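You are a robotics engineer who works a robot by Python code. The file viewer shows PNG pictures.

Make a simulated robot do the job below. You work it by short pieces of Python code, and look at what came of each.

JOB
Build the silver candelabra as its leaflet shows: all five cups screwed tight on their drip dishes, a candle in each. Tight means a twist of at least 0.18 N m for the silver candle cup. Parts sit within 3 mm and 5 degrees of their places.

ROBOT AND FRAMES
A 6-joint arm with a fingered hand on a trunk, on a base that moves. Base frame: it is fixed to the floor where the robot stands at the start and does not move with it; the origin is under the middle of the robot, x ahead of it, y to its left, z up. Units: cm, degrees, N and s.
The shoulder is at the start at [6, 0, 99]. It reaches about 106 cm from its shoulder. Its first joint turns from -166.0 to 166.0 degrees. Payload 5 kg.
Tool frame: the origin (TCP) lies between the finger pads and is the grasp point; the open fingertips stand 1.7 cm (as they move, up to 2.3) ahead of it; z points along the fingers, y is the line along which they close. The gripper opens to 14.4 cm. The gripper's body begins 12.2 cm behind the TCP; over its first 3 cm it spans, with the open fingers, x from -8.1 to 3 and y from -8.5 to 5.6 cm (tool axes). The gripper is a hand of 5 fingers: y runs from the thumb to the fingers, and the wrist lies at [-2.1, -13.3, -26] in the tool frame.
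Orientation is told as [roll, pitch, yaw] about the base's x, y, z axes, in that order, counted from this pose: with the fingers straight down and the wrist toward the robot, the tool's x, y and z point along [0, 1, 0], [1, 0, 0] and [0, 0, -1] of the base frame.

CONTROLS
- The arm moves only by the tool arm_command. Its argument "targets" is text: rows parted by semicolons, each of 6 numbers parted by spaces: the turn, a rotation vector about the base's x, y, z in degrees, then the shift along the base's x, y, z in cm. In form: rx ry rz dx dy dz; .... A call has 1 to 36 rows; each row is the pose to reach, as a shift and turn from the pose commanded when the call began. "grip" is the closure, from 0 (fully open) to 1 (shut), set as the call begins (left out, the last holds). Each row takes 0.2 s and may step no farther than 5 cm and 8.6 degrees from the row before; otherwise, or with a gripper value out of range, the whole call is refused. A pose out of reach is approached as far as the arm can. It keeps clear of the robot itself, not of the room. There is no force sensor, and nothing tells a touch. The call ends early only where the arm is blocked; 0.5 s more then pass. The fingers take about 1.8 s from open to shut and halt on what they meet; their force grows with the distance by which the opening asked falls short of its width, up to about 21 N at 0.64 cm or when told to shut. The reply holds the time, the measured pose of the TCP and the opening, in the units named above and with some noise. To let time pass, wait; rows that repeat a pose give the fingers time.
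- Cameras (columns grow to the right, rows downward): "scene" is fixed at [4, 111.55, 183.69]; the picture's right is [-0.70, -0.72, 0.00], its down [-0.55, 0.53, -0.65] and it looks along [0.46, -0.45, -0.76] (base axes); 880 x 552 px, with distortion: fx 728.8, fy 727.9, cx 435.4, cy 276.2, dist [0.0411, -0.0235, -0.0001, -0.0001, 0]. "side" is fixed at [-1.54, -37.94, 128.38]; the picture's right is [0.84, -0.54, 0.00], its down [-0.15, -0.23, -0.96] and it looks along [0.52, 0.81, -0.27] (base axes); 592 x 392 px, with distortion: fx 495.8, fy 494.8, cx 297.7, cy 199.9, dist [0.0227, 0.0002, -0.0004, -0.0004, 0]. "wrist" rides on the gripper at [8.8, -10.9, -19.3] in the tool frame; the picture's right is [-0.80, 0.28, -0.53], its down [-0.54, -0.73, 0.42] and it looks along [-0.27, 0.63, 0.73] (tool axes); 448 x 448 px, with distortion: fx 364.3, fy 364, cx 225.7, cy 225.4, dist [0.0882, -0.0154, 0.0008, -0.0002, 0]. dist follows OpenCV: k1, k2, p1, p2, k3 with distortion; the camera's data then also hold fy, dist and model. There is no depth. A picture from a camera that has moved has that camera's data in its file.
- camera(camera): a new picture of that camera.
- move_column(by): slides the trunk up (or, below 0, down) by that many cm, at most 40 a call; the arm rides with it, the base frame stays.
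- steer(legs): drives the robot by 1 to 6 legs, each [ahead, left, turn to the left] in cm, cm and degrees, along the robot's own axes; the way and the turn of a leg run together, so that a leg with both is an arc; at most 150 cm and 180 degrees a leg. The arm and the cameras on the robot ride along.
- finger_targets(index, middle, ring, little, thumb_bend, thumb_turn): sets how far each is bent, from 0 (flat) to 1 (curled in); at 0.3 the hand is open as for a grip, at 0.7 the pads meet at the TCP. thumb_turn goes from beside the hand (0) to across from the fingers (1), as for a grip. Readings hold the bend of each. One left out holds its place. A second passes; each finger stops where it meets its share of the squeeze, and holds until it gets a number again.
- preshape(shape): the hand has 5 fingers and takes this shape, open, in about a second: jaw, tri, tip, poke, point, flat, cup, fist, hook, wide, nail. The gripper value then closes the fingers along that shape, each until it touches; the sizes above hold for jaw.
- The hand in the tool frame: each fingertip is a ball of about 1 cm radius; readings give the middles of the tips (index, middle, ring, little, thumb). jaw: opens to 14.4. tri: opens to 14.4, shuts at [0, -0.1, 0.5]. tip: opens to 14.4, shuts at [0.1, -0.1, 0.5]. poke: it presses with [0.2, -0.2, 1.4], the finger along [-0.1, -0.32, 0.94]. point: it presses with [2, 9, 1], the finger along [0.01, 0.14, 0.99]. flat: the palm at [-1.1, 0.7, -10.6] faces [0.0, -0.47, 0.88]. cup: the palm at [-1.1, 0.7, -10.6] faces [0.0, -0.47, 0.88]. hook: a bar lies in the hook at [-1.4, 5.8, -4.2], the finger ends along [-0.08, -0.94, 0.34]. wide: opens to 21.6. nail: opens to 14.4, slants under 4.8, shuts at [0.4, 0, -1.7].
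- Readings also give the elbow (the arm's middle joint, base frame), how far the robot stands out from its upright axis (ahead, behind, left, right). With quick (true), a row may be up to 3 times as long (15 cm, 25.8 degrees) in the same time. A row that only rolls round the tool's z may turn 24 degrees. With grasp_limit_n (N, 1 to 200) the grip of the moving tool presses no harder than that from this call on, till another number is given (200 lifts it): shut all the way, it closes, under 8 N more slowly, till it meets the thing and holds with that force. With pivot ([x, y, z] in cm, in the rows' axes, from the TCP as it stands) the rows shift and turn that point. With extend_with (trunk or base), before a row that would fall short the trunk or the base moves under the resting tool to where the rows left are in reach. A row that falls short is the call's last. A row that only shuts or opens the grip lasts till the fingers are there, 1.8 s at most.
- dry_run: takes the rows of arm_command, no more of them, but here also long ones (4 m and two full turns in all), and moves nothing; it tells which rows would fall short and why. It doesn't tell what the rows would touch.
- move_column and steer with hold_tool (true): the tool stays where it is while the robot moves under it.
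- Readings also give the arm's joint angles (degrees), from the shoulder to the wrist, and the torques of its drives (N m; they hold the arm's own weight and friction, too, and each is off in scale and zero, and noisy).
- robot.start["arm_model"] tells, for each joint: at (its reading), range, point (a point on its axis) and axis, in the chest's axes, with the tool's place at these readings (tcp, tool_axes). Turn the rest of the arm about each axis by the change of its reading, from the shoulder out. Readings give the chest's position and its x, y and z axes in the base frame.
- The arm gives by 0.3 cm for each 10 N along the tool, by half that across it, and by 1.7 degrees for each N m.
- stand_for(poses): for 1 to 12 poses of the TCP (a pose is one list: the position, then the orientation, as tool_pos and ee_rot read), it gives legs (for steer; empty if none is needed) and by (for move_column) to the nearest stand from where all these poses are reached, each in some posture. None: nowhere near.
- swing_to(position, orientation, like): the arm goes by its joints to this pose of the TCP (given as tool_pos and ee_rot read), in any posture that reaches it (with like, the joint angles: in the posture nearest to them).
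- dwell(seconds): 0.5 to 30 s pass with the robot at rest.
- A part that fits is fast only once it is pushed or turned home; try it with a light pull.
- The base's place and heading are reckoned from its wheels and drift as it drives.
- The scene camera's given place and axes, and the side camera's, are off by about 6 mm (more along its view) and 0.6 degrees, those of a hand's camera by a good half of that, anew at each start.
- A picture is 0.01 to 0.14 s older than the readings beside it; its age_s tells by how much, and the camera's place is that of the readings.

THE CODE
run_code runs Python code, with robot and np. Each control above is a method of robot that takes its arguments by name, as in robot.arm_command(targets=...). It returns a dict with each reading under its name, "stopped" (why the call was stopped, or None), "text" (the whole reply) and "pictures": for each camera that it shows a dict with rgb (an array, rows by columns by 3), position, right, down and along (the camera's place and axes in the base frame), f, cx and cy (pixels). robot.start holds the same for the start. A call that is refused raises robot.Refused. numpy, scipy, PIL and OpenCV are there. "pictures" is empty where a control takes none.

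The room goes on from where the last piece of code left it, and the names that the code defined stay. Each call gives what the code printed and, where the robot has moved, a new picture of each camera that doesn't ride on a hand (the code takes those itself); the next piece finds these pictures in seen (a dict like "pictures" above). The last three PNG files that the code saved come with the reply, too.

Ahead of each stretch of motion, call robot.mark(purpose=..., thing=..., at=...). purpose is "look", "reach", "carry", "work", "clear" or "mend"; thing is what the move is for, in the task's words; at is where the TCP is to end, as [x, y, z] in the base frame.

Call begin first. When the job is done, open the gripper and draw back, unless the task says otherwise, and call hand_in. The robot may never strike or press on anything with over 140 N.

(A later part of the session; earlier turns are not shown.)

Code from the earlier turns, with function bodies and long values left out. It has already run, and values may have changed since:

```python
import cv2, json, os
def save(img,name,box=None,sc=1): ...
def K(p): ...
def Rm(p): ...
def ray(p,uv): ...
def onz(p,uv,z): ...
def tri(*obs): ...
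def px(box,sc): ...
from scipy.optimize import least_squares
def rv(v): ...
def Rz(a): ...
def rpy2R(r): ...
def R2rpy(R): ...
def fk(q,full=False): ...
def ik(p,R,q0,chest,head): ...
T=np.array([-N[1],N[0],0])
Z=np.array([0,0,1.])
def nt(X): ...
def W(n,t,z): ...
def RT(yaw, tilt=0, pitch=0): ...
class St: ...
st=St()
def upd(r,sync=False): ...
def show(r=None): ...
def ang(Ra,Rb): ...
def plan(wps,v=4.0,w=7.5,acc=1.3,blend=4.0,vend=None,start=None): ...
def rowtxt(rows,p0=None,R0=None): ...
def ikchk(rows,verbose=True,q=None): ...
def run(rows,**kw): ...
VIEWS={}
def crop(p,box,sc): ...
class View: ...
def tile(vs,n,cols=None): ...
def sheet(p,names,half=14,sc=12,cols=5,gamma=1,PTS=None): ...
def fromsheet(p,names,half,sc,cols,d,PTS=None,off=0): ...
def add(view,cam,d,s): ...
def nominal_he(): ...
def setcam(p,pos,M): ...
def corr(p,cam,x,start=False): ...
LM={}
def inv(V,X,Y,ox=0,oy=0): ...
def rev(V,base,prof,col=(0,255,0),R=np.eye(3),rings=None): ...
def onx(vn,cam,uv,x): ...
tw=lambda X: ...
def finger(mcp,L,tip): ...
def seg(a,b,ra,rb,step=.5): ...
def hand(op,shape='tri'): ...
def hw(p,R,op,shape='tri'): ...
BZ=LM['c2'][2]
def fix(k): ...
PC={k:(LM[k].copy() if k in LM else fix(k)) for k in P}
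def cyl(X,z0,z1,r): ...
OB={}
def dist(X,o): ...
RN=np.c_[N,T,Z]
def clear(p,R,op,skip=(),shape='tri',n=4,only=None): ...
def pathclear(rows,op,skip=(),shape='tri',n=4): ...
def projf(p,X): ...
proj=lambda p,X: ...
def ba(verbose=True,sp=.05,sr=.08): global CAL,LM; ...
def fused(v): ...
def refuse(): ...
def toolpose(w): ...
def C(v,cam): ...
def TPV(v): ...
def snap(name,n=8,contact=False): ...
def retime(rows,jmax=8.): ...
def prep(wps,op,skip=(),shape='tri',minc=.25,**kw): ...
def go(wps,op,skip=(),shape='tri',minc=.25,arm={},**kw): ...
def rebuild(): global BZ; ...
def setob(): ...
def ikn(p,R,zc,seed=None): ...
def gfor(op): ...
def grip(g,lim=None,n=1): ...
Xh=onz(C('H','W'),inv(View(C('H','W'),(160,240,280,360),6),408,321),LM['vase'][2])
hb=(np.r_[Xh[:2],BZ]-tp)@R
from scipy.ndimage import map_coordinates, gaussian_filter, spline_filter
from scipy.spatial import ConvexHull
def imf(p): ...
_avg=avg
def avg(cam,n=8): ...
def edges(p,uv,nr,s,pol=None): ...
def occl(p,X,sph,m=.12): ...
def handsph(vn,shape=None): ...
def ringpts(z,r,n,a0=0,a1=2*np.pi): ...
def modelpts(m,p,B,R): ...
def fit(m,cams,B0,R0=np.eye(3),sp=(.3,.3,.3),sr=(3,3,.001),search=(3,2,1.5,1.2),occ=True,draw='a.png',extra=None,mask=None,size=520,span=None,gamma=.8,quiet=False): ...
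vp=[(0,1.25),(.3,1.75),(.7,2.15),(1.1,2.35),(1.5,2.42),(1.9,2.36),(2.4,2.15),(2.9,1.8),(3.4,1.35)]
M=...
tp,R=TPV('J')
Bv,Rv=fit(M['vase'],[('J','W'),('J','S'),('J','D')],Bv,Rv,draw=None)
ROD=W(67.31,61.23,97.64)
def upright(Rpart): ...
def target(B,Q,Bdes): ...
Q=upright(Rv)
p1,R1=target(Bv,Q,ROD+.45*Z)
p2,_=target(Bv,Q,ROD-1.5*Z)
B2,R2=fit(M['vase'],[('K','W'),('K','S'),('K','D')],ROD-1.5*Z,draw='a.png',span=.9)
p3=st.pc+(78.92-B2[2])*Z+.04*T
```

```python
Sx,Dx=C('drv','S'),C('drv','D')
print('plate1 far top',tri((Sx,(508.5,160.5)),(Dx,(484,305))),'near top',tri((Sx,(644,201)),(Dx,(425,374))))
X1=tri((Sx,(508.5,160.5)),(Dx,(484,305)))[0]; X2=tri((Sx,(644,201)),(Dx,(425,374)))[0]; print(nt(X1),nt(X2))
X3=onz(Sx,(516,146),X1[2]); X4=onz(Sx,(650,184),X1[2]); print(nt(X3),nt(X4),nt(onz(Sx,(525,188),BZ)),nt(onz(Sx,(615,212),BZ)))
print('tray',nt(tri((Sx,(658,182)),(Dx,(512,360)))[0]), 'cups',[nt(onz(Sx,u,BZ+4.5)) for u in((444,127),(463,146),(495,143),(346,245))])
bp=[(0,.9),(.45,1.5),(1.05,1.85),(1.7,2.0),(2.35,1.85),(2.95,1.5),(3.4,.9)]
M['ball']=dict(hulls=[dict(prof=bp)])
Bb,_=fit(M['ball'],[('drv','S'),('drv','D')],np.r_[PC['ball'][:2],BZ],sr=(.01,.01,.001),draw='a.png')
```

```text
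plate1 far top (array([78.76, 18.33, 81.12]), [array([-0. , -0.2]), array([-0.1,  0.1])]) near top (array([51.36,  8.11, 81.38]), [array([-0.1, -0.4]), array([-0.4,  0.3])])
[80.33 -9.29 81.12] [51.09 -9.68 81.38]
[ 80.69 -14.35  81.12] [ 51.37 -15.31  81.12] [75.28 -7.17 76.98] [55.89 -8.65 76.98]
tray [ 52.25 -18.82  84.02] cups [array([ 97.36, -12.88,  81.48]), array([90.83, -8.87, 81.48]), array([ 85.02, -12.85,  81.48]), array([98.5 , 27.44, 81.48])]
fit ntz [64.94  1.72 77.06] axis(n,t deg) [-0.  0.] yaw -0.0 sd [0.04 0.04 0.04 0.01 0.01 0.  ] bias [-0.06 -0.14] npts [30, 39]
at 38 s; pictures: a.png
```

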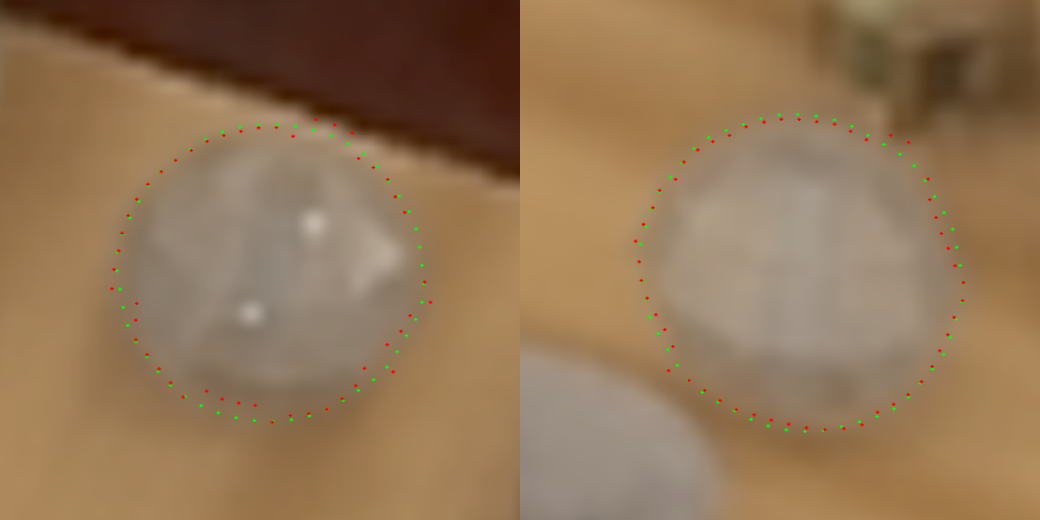

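```python
OB['rack']=[('box',W(66,-12.3,78.8),RN,np.array([15.3,3.6,2.7])),('box',W(65.5,-9,77.3),RN,np.array([11,2.6,.9]))]
OB['tray']=[('box',W(77,-35,80),RN,np.array([27,18,4.5]))]
OB['jars']=[cyl(W(n_,t_,0),BZ-1,BZ+4.8,2.4) for n_,t_ in((97.4,-12.9),(90.8,-8.9),(85,-12.9),(98.5,27.4))]
OB['ball']=[('sph',np.array([np.r_[Bb[:2],BZ+1.7,2.0]]))]
OB['sleeve']=[cyl(PC['sleeve'],BZ,BZ+4.65,1.05)]
OB['stack']=[cyl(ROD,78.8,81.6,2.4),cyl(ROD,78.8,83.3,1.3)]
def armob(hub,e1,e2,kind):
    """rough spheres of an arm; hub = top centre of its block"""
    u=(e1-e2); L=np.linalg.norm(u[:2])/2; u=np.r_[u[:2],0]/2/L; w=np.cross(Z,u); Rr=np.c_[u,w,Z]
    pr=[(1.5,-.6),(2.7,-.6),(5.5,-2.3),(10.3,-2.6),(11.4,-1.7),(11.4,-.3)] if kind=='L' else [(1.5,-.6),(2.7,-.6),(4.7,-2.4),(7,-2.3),(8,-1.),(8,.7)]
    S=[seg(hub+s_*u*pr[i][0]+Z*pr[i][1],hub+s_*u*pr[i+1][0]+Z*pr[i+1][1],.42,.42) for s_ in(1,-1) for i in range(len(pr)-1)]
    zf=pr[-1][1]+.15
    o=[('sph',np.vstack(S)),('box',hub-.6*Z,Rr,np.array([1.65,1.6,.6] if kind=='L' else [1.6,1.2,.6]))]
    if kind=='L': o+=[('box',hub+s_*1.55*u+.3*Z,Rr,np.array([.3,1.6,.35])) for s_ in(1,-1)]
    for s_ in(1,-1): X=hub+s_*u*L; o+=[cyl(X,hub[2]+zf-.3,hub[2]+zf,1.1),cyl(X,hub[2]+zf,hub[2]+zf+1.2,.3)]
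    return o
OB['L']=armob(PC['Lhub'],PC['La'],PC['Lb'],'L'); OB['S']=armob(PC['Shub'],PC['Sa'],PC['Sb'],'S')
Gb=np.array([-.05,-.12,.55])
for yaw in range(-110,70,10):
    R=RT(yaw,18); p=np.r_[Bb[:2],BZ+2.1]-np.r_[(R@Gb)[:2],0]
    print(yaw,ikn(p,R,83.3)[3:].round(),clear(p,R,5.2,['ball','board','table'],n=2))
```

```text
-110 [105. -63.  64. 100.] [(1.72, 'd5', 'ring'), (2.26, 'rack', 'middle')]
-100 [108. -60.  53.  94.] [(1.72, 'd5', 'ring'), (1.73, 'rack', 'middle')]
-90 [111. -53.  43.  84.] [(1.36, 'rack', 'middle'), (1.93, 'd5', 'ring')]
-80 [112. -43.  34.  70.] [(1.16, 'rack', 'middle'), (2.18, 'd5', 'ring')]
-70 [113. -26.  28.  47.] [(1.13, 'rack', 'middle'), (1.81, 'sleeve', 'indextip')]
-60 [112.  -3.  26.  17.] [(1.07, 'sleeve', 'index'), (1.25, 'rack', 'middle')]
-50 [110.  16.  30. -12.] [(0.19, 'sleeve', 'index'), (0.85, 'd5', 'thumbtip')]
-40 [106.  26.  37. -34.] [(-0.52, 'sleeve', 'index'), (0.19, 'd5', 'thumbtip')]
-30 [102.  29.  46. -51.] [(-1.05, 'sleeve', 'index'), (-0.29, 'd5', 'thumbtip')]
-20 [ 97.  29.  56. -63.] [(-0.99, 'sleeve', 'index'), (-0.68, 'd5', 'thumbtip')]
-10 [ 91.  26.  66. -74.] [(-1.67, 'sleeve', 'middle'), (-0.83, 'd5', 'thumbtip')]
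0 [ 84.  22.  76. -84.] [(-1.51, 'sleeve', 'middle'), (-0.75, 'd5', 'thumbtip')]
10 [ 77.  18.  86. -93.] [(-0.42, 'd5', 'thumbtip'), (-0.38, 'sleeve', 'middle')]
20 [  69.   12.   97. -102.] [(-0.11, 'sleeve', 'ring'), (0.11, 'd5', 'thumbtip')]
30 [  60.    5.  108. -112.] [(-0.59, 'cupD', 'middle'), (-0.43, 'sleeve', 'ring')]
40 [  50.   -3.  120. -123.] [(-0.75, 'cupD', 'middle'), (-0.43, 'sleeve', 'ring')]
50 [  39.  -14.  135. -136.] [(-0.29, 'sleeve', 'ring'), (-0.19, 'cupD', 'middle')]
60 [  22.  -35.  160. -159.] [(0.01, 'sleeve', 'ring'), (0.9, 'cupD', 'middle')]
at 38 s; pictures: none, as the robot has not moved
```

```python
Rg=RT(-68,18); pg=np.r_[Bb[:2],BZ+2.1]-np.r_[(Rg@Gb)[:2],0]
wps=[(st.pc+4*Z-1.5*T,st.Rc,1.5),(W(66,50,91),RT(-8,20)),(W(65,10,89),RT(-62,18)),(pg+4*Z,Rg,2)]
rows,ok=prep(wps,5.8,minc=.2,v=4.2,acc=1.0,blend=5)
if ok:
    robot.mark(purpose='clear',thing='silver vase piece of the stem',at=list(wps[0][0]))
    grip(gfor(5.8))
    robot.mark(purpose='reach',thing='glass ball of the stem',at=list(pg))
    run(rows)
    v=snap('M')
    Bb2,_=fit(M['ball'],[('M','W'),('M','S'),('M','D')],Bb,sr=(.01,.01,.001),draw='a.png',span=.9)
    fit(M['vase'],[('M','S'),('M','D')],np.r_[ROD[:2],78.92],sr=(.01,.01,.001),draw='b.png',span=1.2)
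    save(v['W']['rgb'],'c.png',None,2.5)
```

```text
rows 23 qmin [-35.84 -16.54   0.   109.15 -21.02  31.3    1.4 ] qmax [ 17.12   2.2    0.   117.84  11.7   44.77  36.83] maxstep 4.2 err 0.01
  clear [(0.53, 'stack', 'thumbtip', 0), (1.69, 'rod', 'middletip', 0), (1.95, 'sleeve', 'indextip', 22), (2.39, 'ball', 'middletip', 21)]
  OK
t 39.6 stopped None ntz [67.35 61.04 81.27] err [-0.08 -0.19 -0.  ] rot err [0.17 0.07 0.02] open 5.76 bend [0.54, 0.54, 0.95, 0.96, 0.54, 1.0]
  tips [[1.31, 3.96, 0.57], [-1.28, 3.98, 0.63], [-3.65, -1.05, -7.88], [-5.07, -1.2, -8.78], [-0.11, -4.08, 0.38]]
  q [-35.5, -0.9, 0.0, 115.6, 11.5, 31.3, 1.6] tau [0.59, -18.8, -0.08, -20.01, 0.44, -1.43, 0.21]
t 45.3 stopped None ntz [64.77  1.45 83.06] err [-0.1  -0.11 -0.02] rot err [ 0.04 -0.09  0.1 ] open 5.76 bend [0.54, 0.54, 0.95, 0.96, 0.54, 1.0]
  tips [[1.31, 3.96, 0.57], [-1.28, 3.98, 0.63], [-3.65, -1.05, -7.88], [-5.07, -1.2, -8.78], [0.01, -4.06, 0.41]]
  q [17.5, 2.6, 0.0, 108.8, -19.3, 33.3, 35.7] tau [0.45, -21.18, -0.12, -20.04, -0.4, -1.7, 0.25]
fit ntz [64.93  1.71 77.05] axis(n,t deg) [ 0. -0.] yaw 0.0 sd [0.01 0.01 0.02 0.01 0.01 0.  ] bias [-0.19 -0.13 -0.15] npts [122, 33, 51]
fit ntz [67.24 61.18 78.76] axis(n,t deg) [-0.  0.] yaw 0.0 sd [0.02 0.02 0.04 0.01 0.01 0.  ] bias [-0.1   0.03] npts [103, 60]
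at 45 s; pictures: scene, side, a.png, b.png, c.png
```

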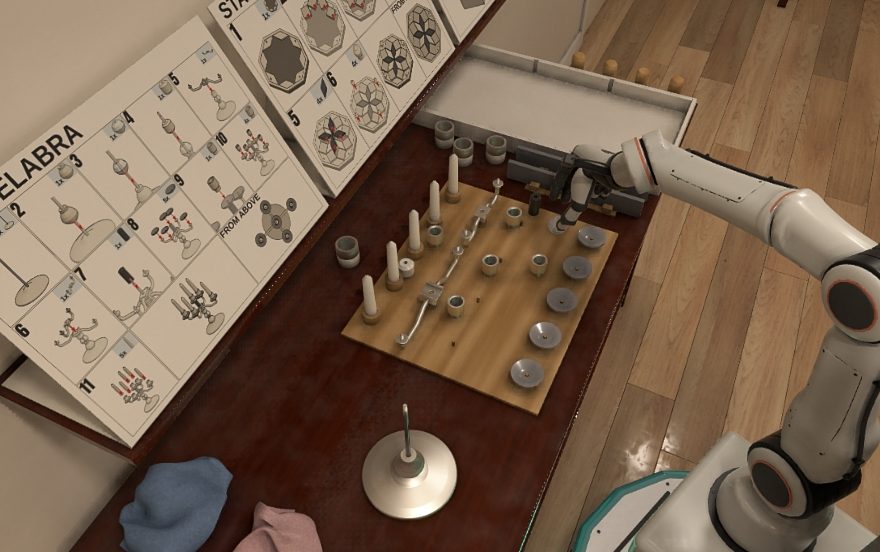

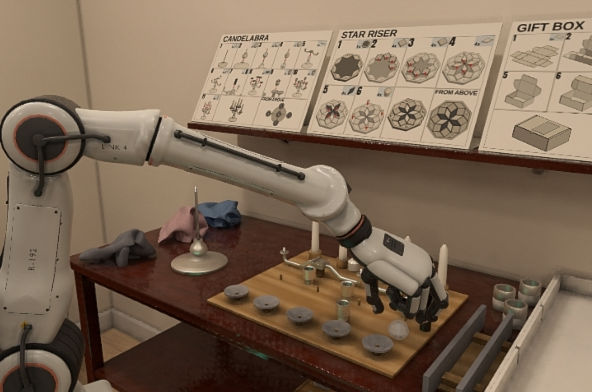

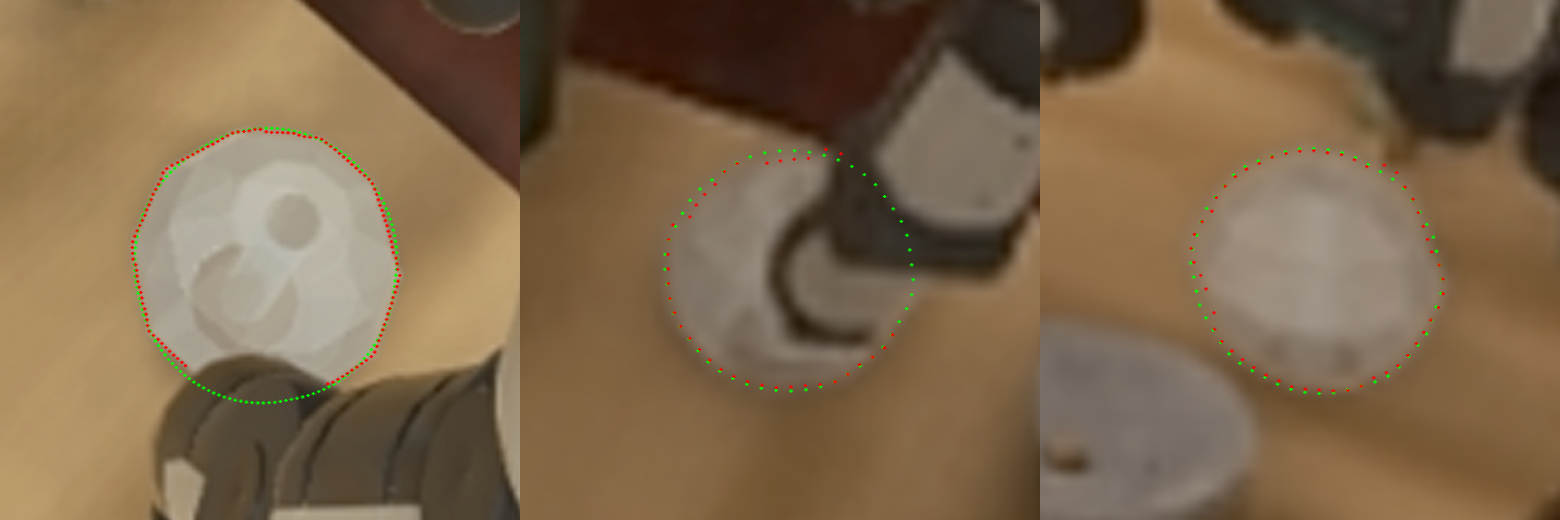

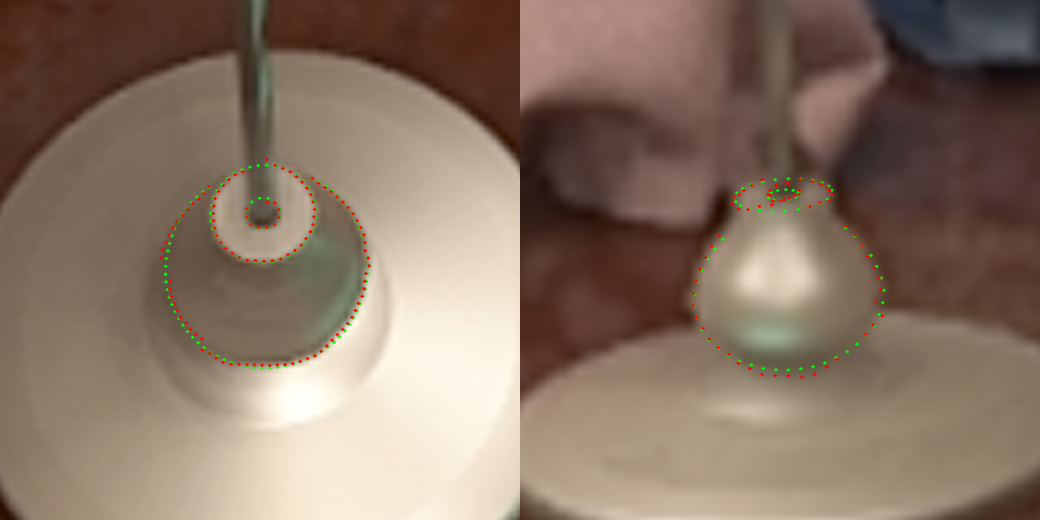

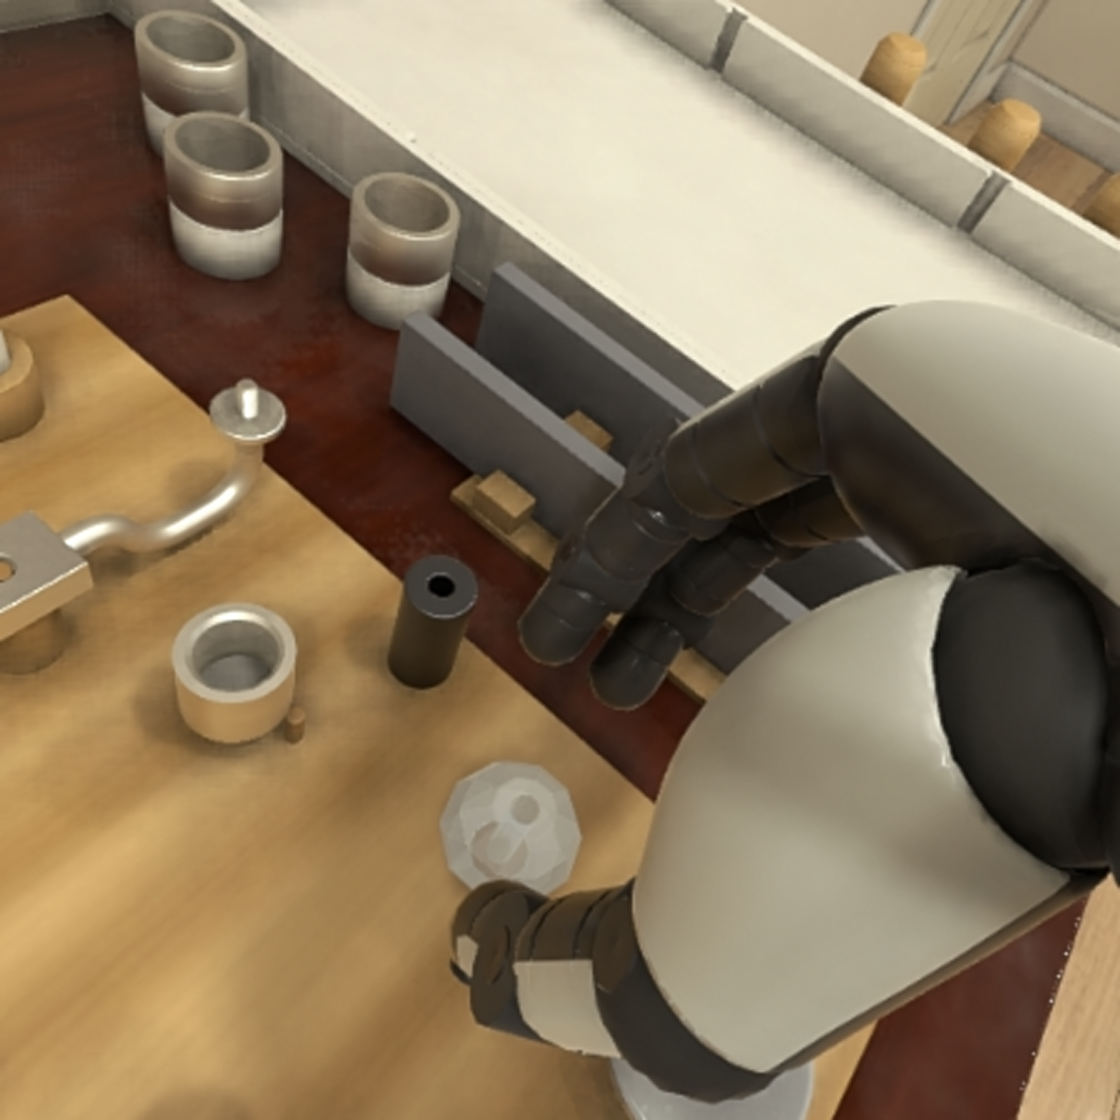

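```python
OB['stack']=[cyl(ROD,78.7,81.4,2.4),cyl(ROD,78.7,83.1,1.3)]
V=View(C('M','W'),center=Bb2+1.7*Z,half=36,sc=12); im=V.im.astype(float); V.im=np.clip((im-150)*2.6+110,0,255).astype(np.uint8); V2=View(C('M','W'),center=Bb2+1.7*Z,half=36,sc=12); V2.im=V.im.copy()
rev(V,Bb2,[(0,.85),(0,.39),(1.65,2),(3.3,.85),(3.3,.39)]); tile([V,V2],'a.png')
pg=np.r_[Bb2[:2],BZ+2.05]-np.r_[(Rg@Gb)[:2],0]
go([(pg,Rg)],5.8,skip=['ball'],v=1.5,acc=.7,minc=0)
grip(1.0,21)
v=snap('N',contact=True)
Bn,_=fit(M['ball'],[('N','W'),('N','S'),('N','D')],Bb2,sp=(.3,.3,.05),sr=(.01,.01,.001),draw='b.png',span=1.0)
```

```text
rows 5 qmin [ 17.12   2.36   0.   108.8  -21.48  27.08  35.7 ] qmax [ 17.5    4.27   0.   112.7  -19.3   33.3   41.58] maxstep 2.0 err 0.0
  clear [(0.22, 'board', 'middletip', 4), (0.82, 'table', 'middletip', 4), (0.91, 'rack', 'middle', 4), (1.62, 'sleeve', 'indextip', 1)]
  OK
t 46.8 stopped None ntz [64.93  1.5  79.03] err [ 0.06 -0.05  0.  ] rot err [ 0.04 -0.09  0.1 ] open 5.76 bend [0.54, 0.54, 0.95, 0.96, 0.54, 1.0]
  tips [[1.31, 3.96, 0.57], [-1.28, 3.98, 0.63], [-3.65, -1.05, -7.88], [-5.07, -1.2, -8.78], [0.01, -4.06, 0.41]]
  q [17.5, 4.8, 0.0, 112.0, -20.1, 27.0, 40.0] tau [0.95, -20.72, -0.1, -19.78, -0.27, -1.72, 0.19]
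t 48.3 stopped None ntz [64.92  1.5  79.06] err [ 0.05 -0.05  0.03] rot err [ 0.04 -0.09  0.1 ] open 2.99 bend [0.63, 0.63, 0.96, 0.97, 0.6, 1.0]
  tips [[1.29, 2.15, 0.65], [-1.3, 2.27, 0.63], [-3.57, -1.03, -8.08], [-5.18, -1.08, -8.97], [0.0, -3.2, 0.48]]
  q [17.5, 4.8, 0.0, 112.0, -20.1, 27.0, 40.0] tau [0.62, -21.1, 0.0, -19.06, -0.44, -1.58, 0.19]
fit ntz [64.96  1.76 77.05] axis(n,t deg) [ 0. -0.] yaw 0.0 sd [0.01 0.02 0.04 0.01 0.01 0.  ] bias [-0.06 -0.13 -0.12] npts [134, 29, 15]
at 48 s; pictures: scene, side, a.png, b.png
```

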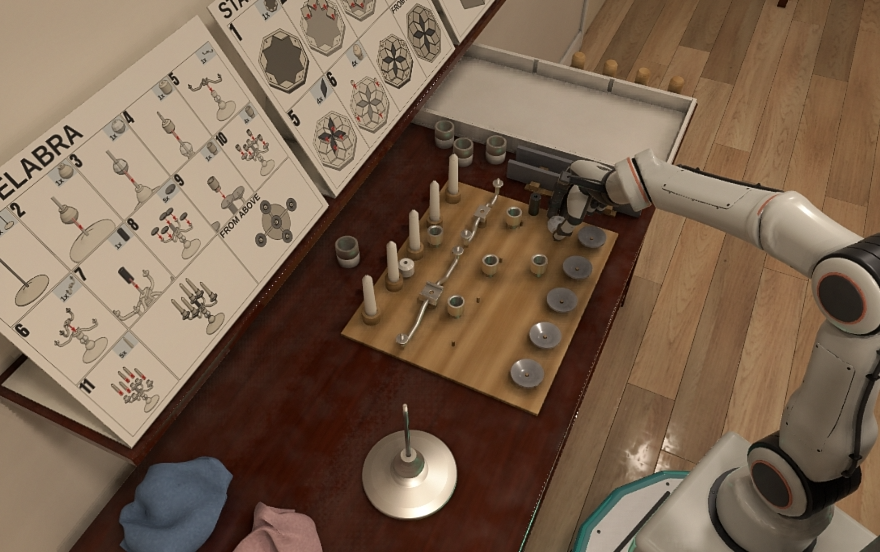

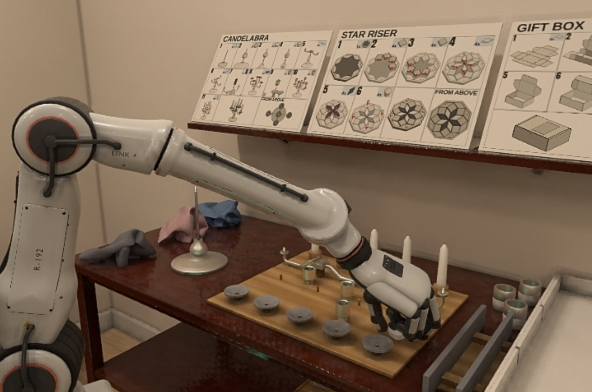

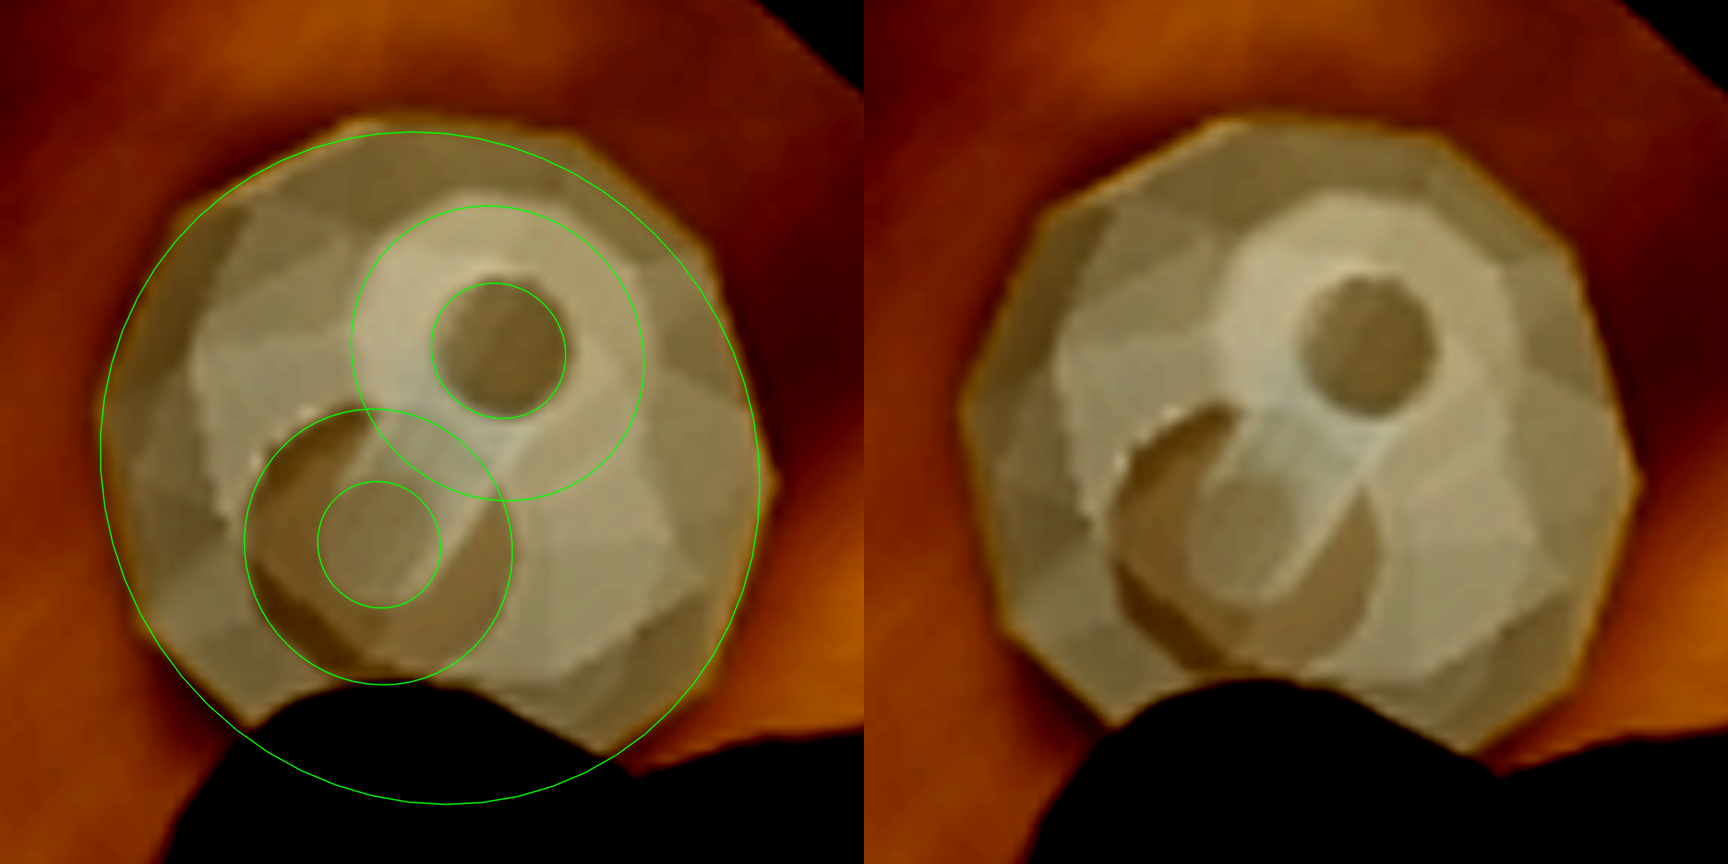

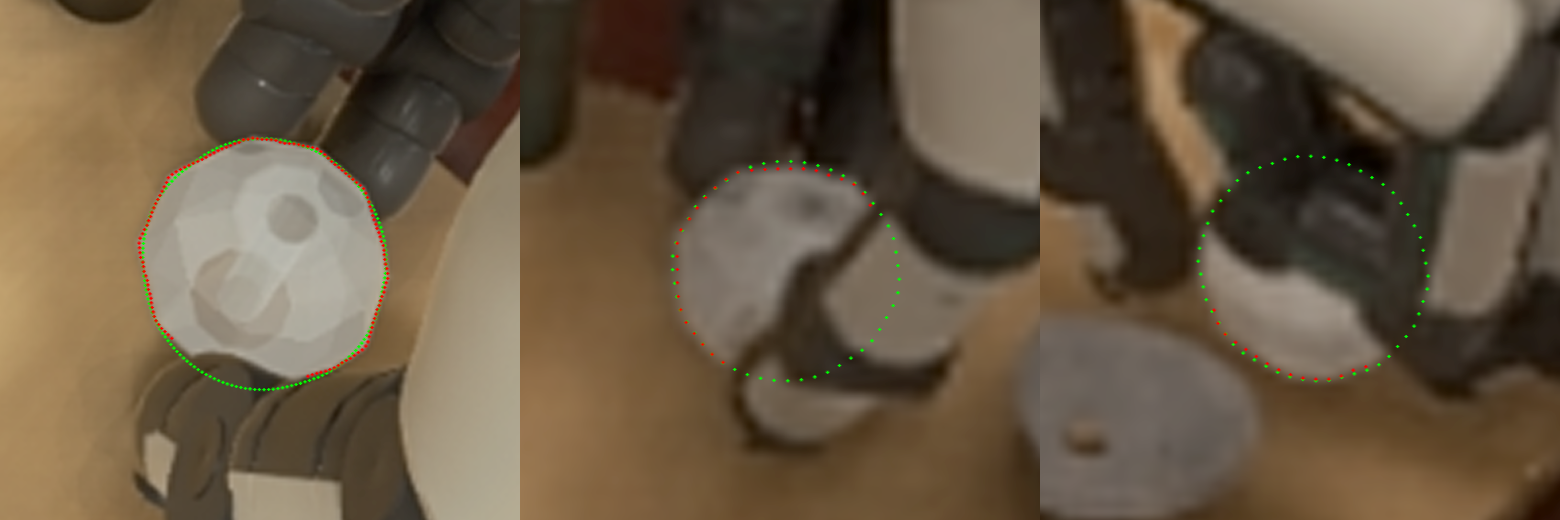

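```python
M['ball']=dict(hulls=[dict(prof=[(z,r*.99) for z,r in bp])],circles=[(3.4,.4,'all',1)])
def onlyW(rmax):
    return lambda cam,L,uv: np.ones(len(L),bool) if cam[1]=='W' else np.hypot(L[:,0],L[:,1])>rmax
Bn,Rn=fit(M['ball'],[('N','W'),('N','S'),('N','D')],Bn,sp=(.3,.3,.05),draw=None,mask=onlyW(.5))
tp,R=TPV('N'); hb=(Bn-tp)@R; print(hb)
robot.mark(purpose='carry',thing='glass ball of the stem',at=list(ROD+[0,0,3]))
del OB['ball']
go([(pg+2.5*Z,Rg)],3.2,v=1.2,acc=.5,minc=0)
v=snap('O'); tp,R=TPV('O')
Bo,Ro_=fit(M['ball'],[('O','W'),('O','S'),('O','D')],tp+R@hb,draw='a.png',span=1.,mask=onlyW(.5)); print((Bo-tp)@R)
```

```text
fit ntz [64.97  1.76 77.07] axis(n,t deg) [-0.36  0.35] yaw -0.0 sd [0.03 0.03 0.04 0.61 0.62 0.  ] bias [ 0.1  -0.07 -0.06] npts [162, 28, 16]
[-0.54 -0.25  2.  ]
rows 4 qmin [ 17.15   2.88   0.   110.61 -21.31  27.    38.6 ] qmax [ 17.5    4.8    0.   112.36 -20.1   31.    41.04] maxstep 1.3 err 0.01
  clear [(0.65, 'board', 'middletip', 0), (1.25, 'table', 'middletip', 0), (1.83, 'sleeve', 'index', 0), (2.02, 'rack', 'middle', 0)]
  OK
t 49.4 stopped None ntz [64.85  1.35 81.56] err [-0.01 -0.21  0.03] rot err [ 0.04 -0.09  0.1 ] open 2.96 bend [0.63, 0.63, 1.0, 1.0, 0.59, 1.0]
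  tips [[1.34, 2.22, 0.51], [-1.18, 2.25, 0.54], [-3.53, -0.71, -9.32], [-5.27, -0.79, -9.94], [0.06, -3.01, 0.39]]
  q [17.6, 3.5, 0.0, 109.9, -19.5, 31.0, 37.1] tau [0.97, -20.9, -0.02, -20.65, -0.23, -1.8, 0.23]
fit ntz [64.94  1.68 79.57] axis(n,t deg) [-0.76  1.71] yaw 0.0 sd [0.03 0.03 0.05 0.57 0.58 0.  ] bias [-0.04  0.   -0.05] npts [164, 28, 11]
[-0.5  -0.21  1.89]
at 49 s; pictures: scene, side, a.png
```

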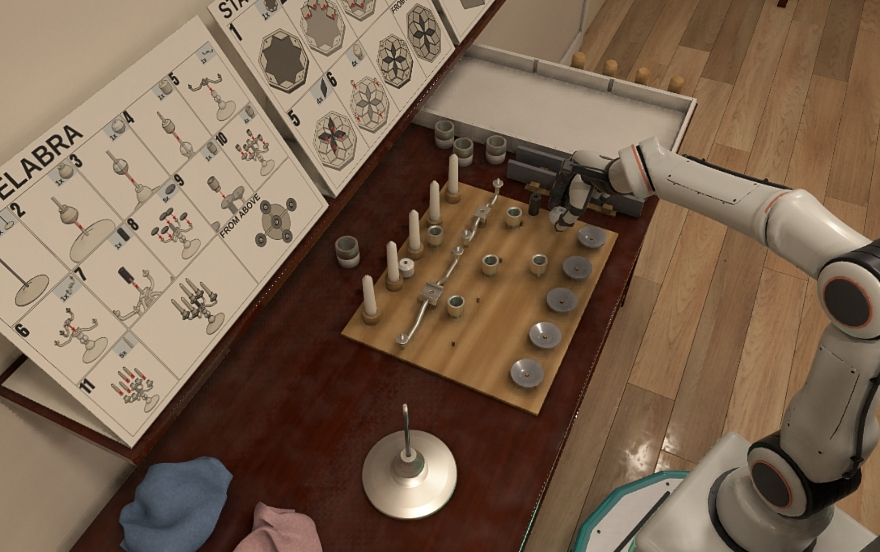

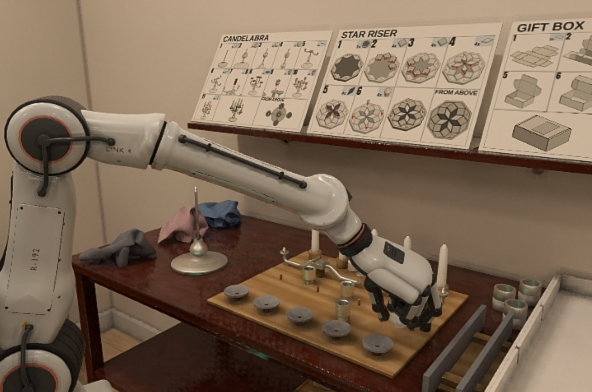

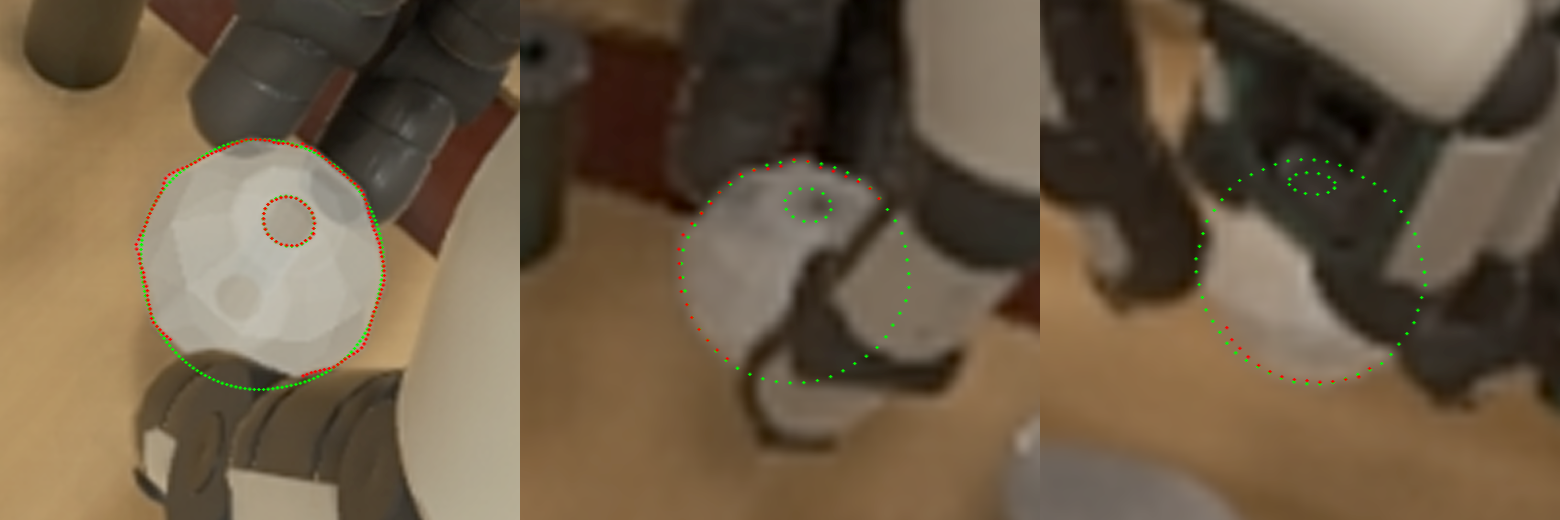

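```python
M['ball']['circles']=[(3.4,.4,'all',1),(0,.39,'all',1)]
hb=np.array([-.52,-.23,1.95])
Rp=RT(0,18); ph=ROD+1.0*Z-Rp@hb+.1*T
robot.mark(purpose='carry',thing='glass ball of the stem',at=list(ph))
go([(W(65,6,89),RT(-62,18)),(W(66.5,52,103),RT(-5,18)),(ph+1.2*Z,Rp,2.),(ph,Rp,1.)],3.0,v=3.8,acc=.8,blend=6)
v=snap('P'); tp,R=TPV('P')
Bv,Rv=fit(M['ball'],[('P','W'),('P','S'),('P','D')],tp+R@hb,draw='a.png',span=1.,mask=onlyW(.5)); print((Bv-tp)@R)
fit(M['ball'],[('P','S'),('P','D')],Bv,Rv,sr=(.1,.1,.001),draw=None,mask=onlyW(.5))
fit(M['ball'],[('P','W')],Bv,Rv,sp=(.3,.3,.03),draw=None)
```

```text
rows 25 qmin [-39.4  -15.68   0.    90.02 -20.32  31.     2.03] qmax [ 17.6    3.5    0.   110.44 -11.15  64.72  37.61] maxstep 4.0 err 0.01
  clear [(2.07, 'sleeve', 'indextip', 0), (2.34, 'rod', 'thumbtip', 24), (3.25, 'board', 'middletip', 0), (3.29, 'd5', 'thumbtip', 0)]
  OK
t 55.4 stopped None ntz [ 67.61  61.11 100.69] err [ 0.07 -0.12  0.03] rot err [ 0.  0. -0.] open 2.97 bend [0.64, 0.64, 1.0, 1.0, 0.6, 1.0]
  tips [[1.34, 2.22, 0.51], [-1.26, 2.19, 0.43], [-3.53, -0.71, -9.32], [-5.27, -0.79, -9.94], [0.07, -2.95, 0.38]]
  q [-38.6, -4.5, 0.0, 91.6, -13.4, 61.2, 7.3] tau [0.95, -18.83, 0.04, -20.81, 0.27, -1.77, 0.21]
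fit ntz [67.42 61.19 98.59] axis(n,t deg) [-3.14  1.88] yaw -0.0 sd [0.02 0.02 0.03 0.41 0.41 0.  ] bias [ 0.11  0.01 -0.11] npts [182, 58, 25]
[-0.6  -0.15  1.96]
fit ntz [67.46 61.2  98.6 ] axis(n,t deg) [-3.14  1.88] yaw 0.0 sd [0.03 0.03 0.04 0.1  0.1  0.  ] bias [ 0.  -0.1] npts [58, 25]
fit ntz [67.41 61.19 98.6 ] axis(n,t deg) [-3.16  1.91] yaw -0.0 sd [0.03 0.02 0.04 0.42 0.42 0.  ] bias [0.12] npts [183]
at 55 s; pictures: scene, side, a.png
```

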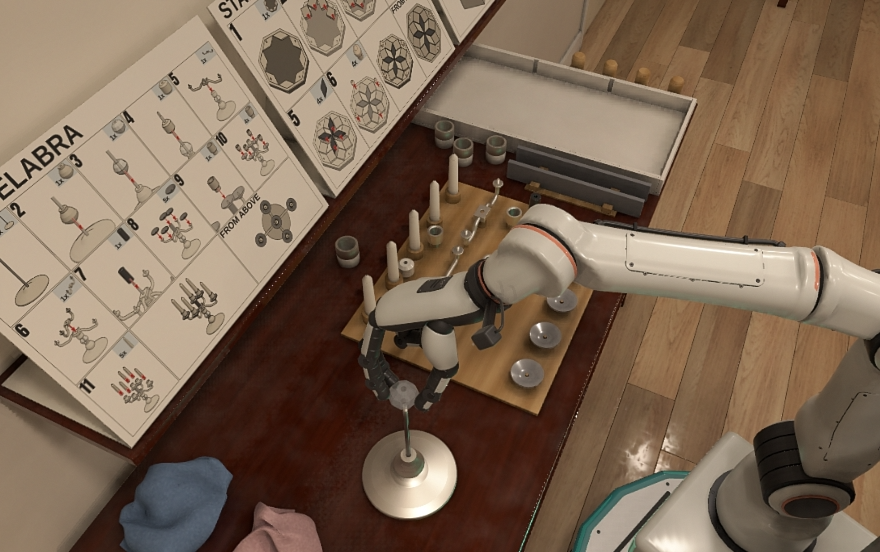

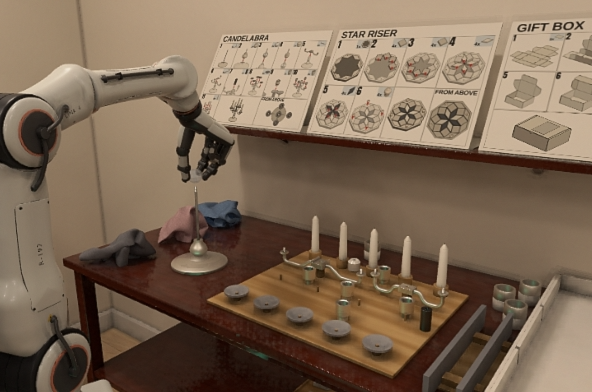

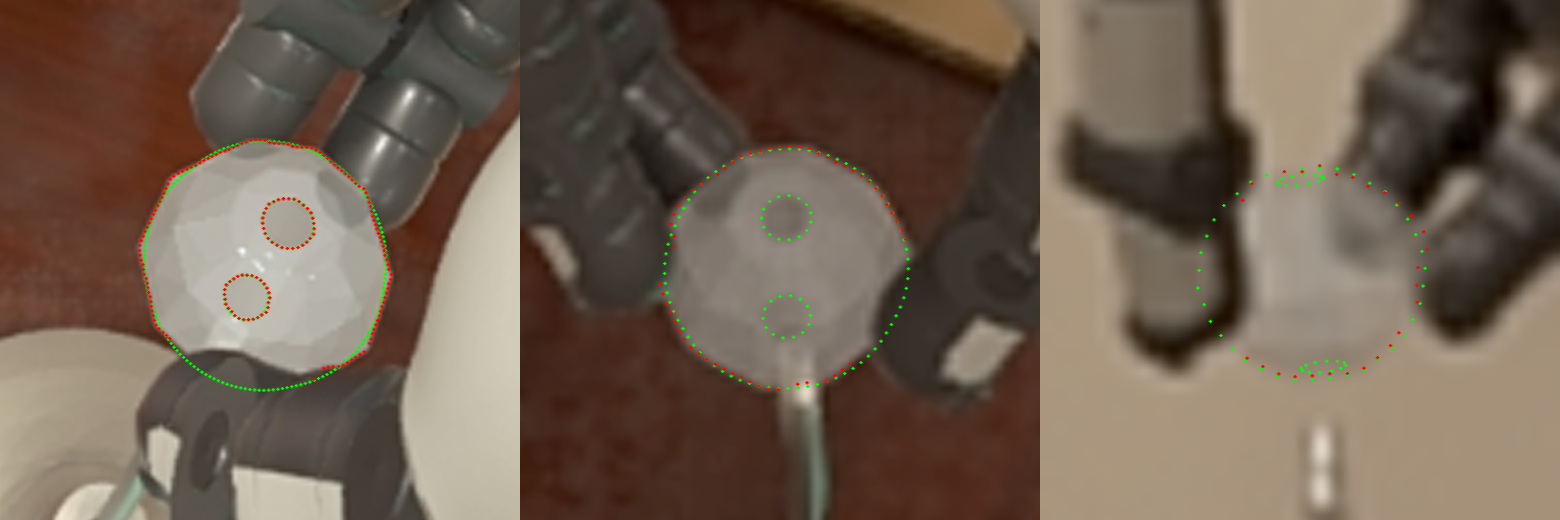

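```python
def shift(va,vb,cam,c,half):
    """image shift of a patch between two views"""
    A=cv2.cvtColor(VIEWS[va][cam]['rgbf'],cv2.COLOR_RGB2GRAY); Bm=cv2.cvtColor(VIEWS[vb][cam]['rgbf'],cv2.COLOR_RGB2GRAY)
    x,y=int(c[0]),int(c[1]); hx,hy=half; w=np.eye(2,3,dtype=np.float32); w[:,2]=[x-hx,y-hy]
    cc,w=cv2.findTransformECC(A[y-hy:y+hy,x-hx:x+hx].copy(),Bm,w,cv2.MOTION_TRANSLATION,(3,60,1e-5),None,3); return w[:,2]-[x-hx,y-hy],round(cc,3)
M['foot']=dict(circles=[(0,7.65,'all')])
FZ=77.0
def foot(vn,draw=None,cams='S'):
    return fit(M['foot'],[(vn,c) for c in cams],np.r_[ROD[:2],FZ],sp=(.5,.5,.001),sr=(.001,.001,.001),draw=draw,span=.55,extra=None)[0]
F0=foot('drv','b.png','SD'); F0=foot('drv'); print(nt(foot('P')-F0))
ROD=W(67.29,61.21,97.64)
Q=upright(Rv)
p1,R1=target(Bv,Q,ROD+.45*Z); p2,_=target(Bv,Q,ROD-1.5*Z)
go([(p1,R1,1.0),(p2,R1,.35)],3.0,blend=.1,v=.5,w=1.5,acc=.5,minc=0)
v=snap('Q',contact=True)
B2,R2=fit(M['ball'],[('Q','W'),('Q','S'),('Q','D')],ROD-1.5*Z,draw='a.png',span=1.,mask=onlyW(.5))
```

```text
fit ntz [67.07 61.11 77.  ] axis(n,t deg) [ 0. -0.] yaw -0.0 sd [0.02 0.02 0.   0.   0.   0.  ] bias [-0.43 -0.3 ] npts [92, 140]
fit ntz [67.1  61.36 77.  ] axis(n,t deg) [ 0. -0.] yaw 0.0 sd [0.02 0.02 0.   0.   0.   0.  ] bias [-0.06] npts [84]
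fit ntz [67.12 61.34 77.  ] axis(n,t deg) [ 0. -0.] yaw 0.0 sd [0.03 0.03 0.   0.   0.   0.  ] bias [-0.04] npts [77]
[ 0.02 -0.02  0.  ]
rows 8 qmin [-38.63  -4.5    0.    90.51 -13.4   60.59   5.9 ] qmax [-37.62  -3.     0.    93.52  -9.98  63.67   7.33] maxstep 1.6 err 0.01
  clear [(1.08, 'rod', 'thumbtip', 7), (12.7, 'shelf', 'middle', 0), (13.19, 'stack', 'middletip', 7), (19.82, 'table', 'middletip', 7)]
  OK
t 57.3 stopped None ntz [67.59 61.05 98.18] err [ 0.07 -0.13 -0.02] rot err [0.22 0.16 0.14] open 2.97 bend [0.64, 0.64, 1.0, 1.0, 0.6, 1.0]
  tips [[1.34, 2.22, 0.51], [-1.26, 2.19, 0.43], [-3.53, -0.71, -9.32], [-5.27, -0.79, -9.94], [0.07, -2.95, 0.38]]
  q [-36.9, -3.2, 0.0, 93.3, -8.9, 60.8, 5.1] tau [0.25, -19.58, -0.2, -20.8, 0.46, -1.59, 0.28]
fit ntz [67.37 61.2  96.15] axis(n,t deg) [ 0.23 -0.09] yaw 0.0 sd [0.03 0.02 0.04 0.47 0.55 0.  ] bias [ 0.12 -0.04  0.01] npts [171, 58, 26]
at 57 s; pictures: scene, side, b.png, a.png
```

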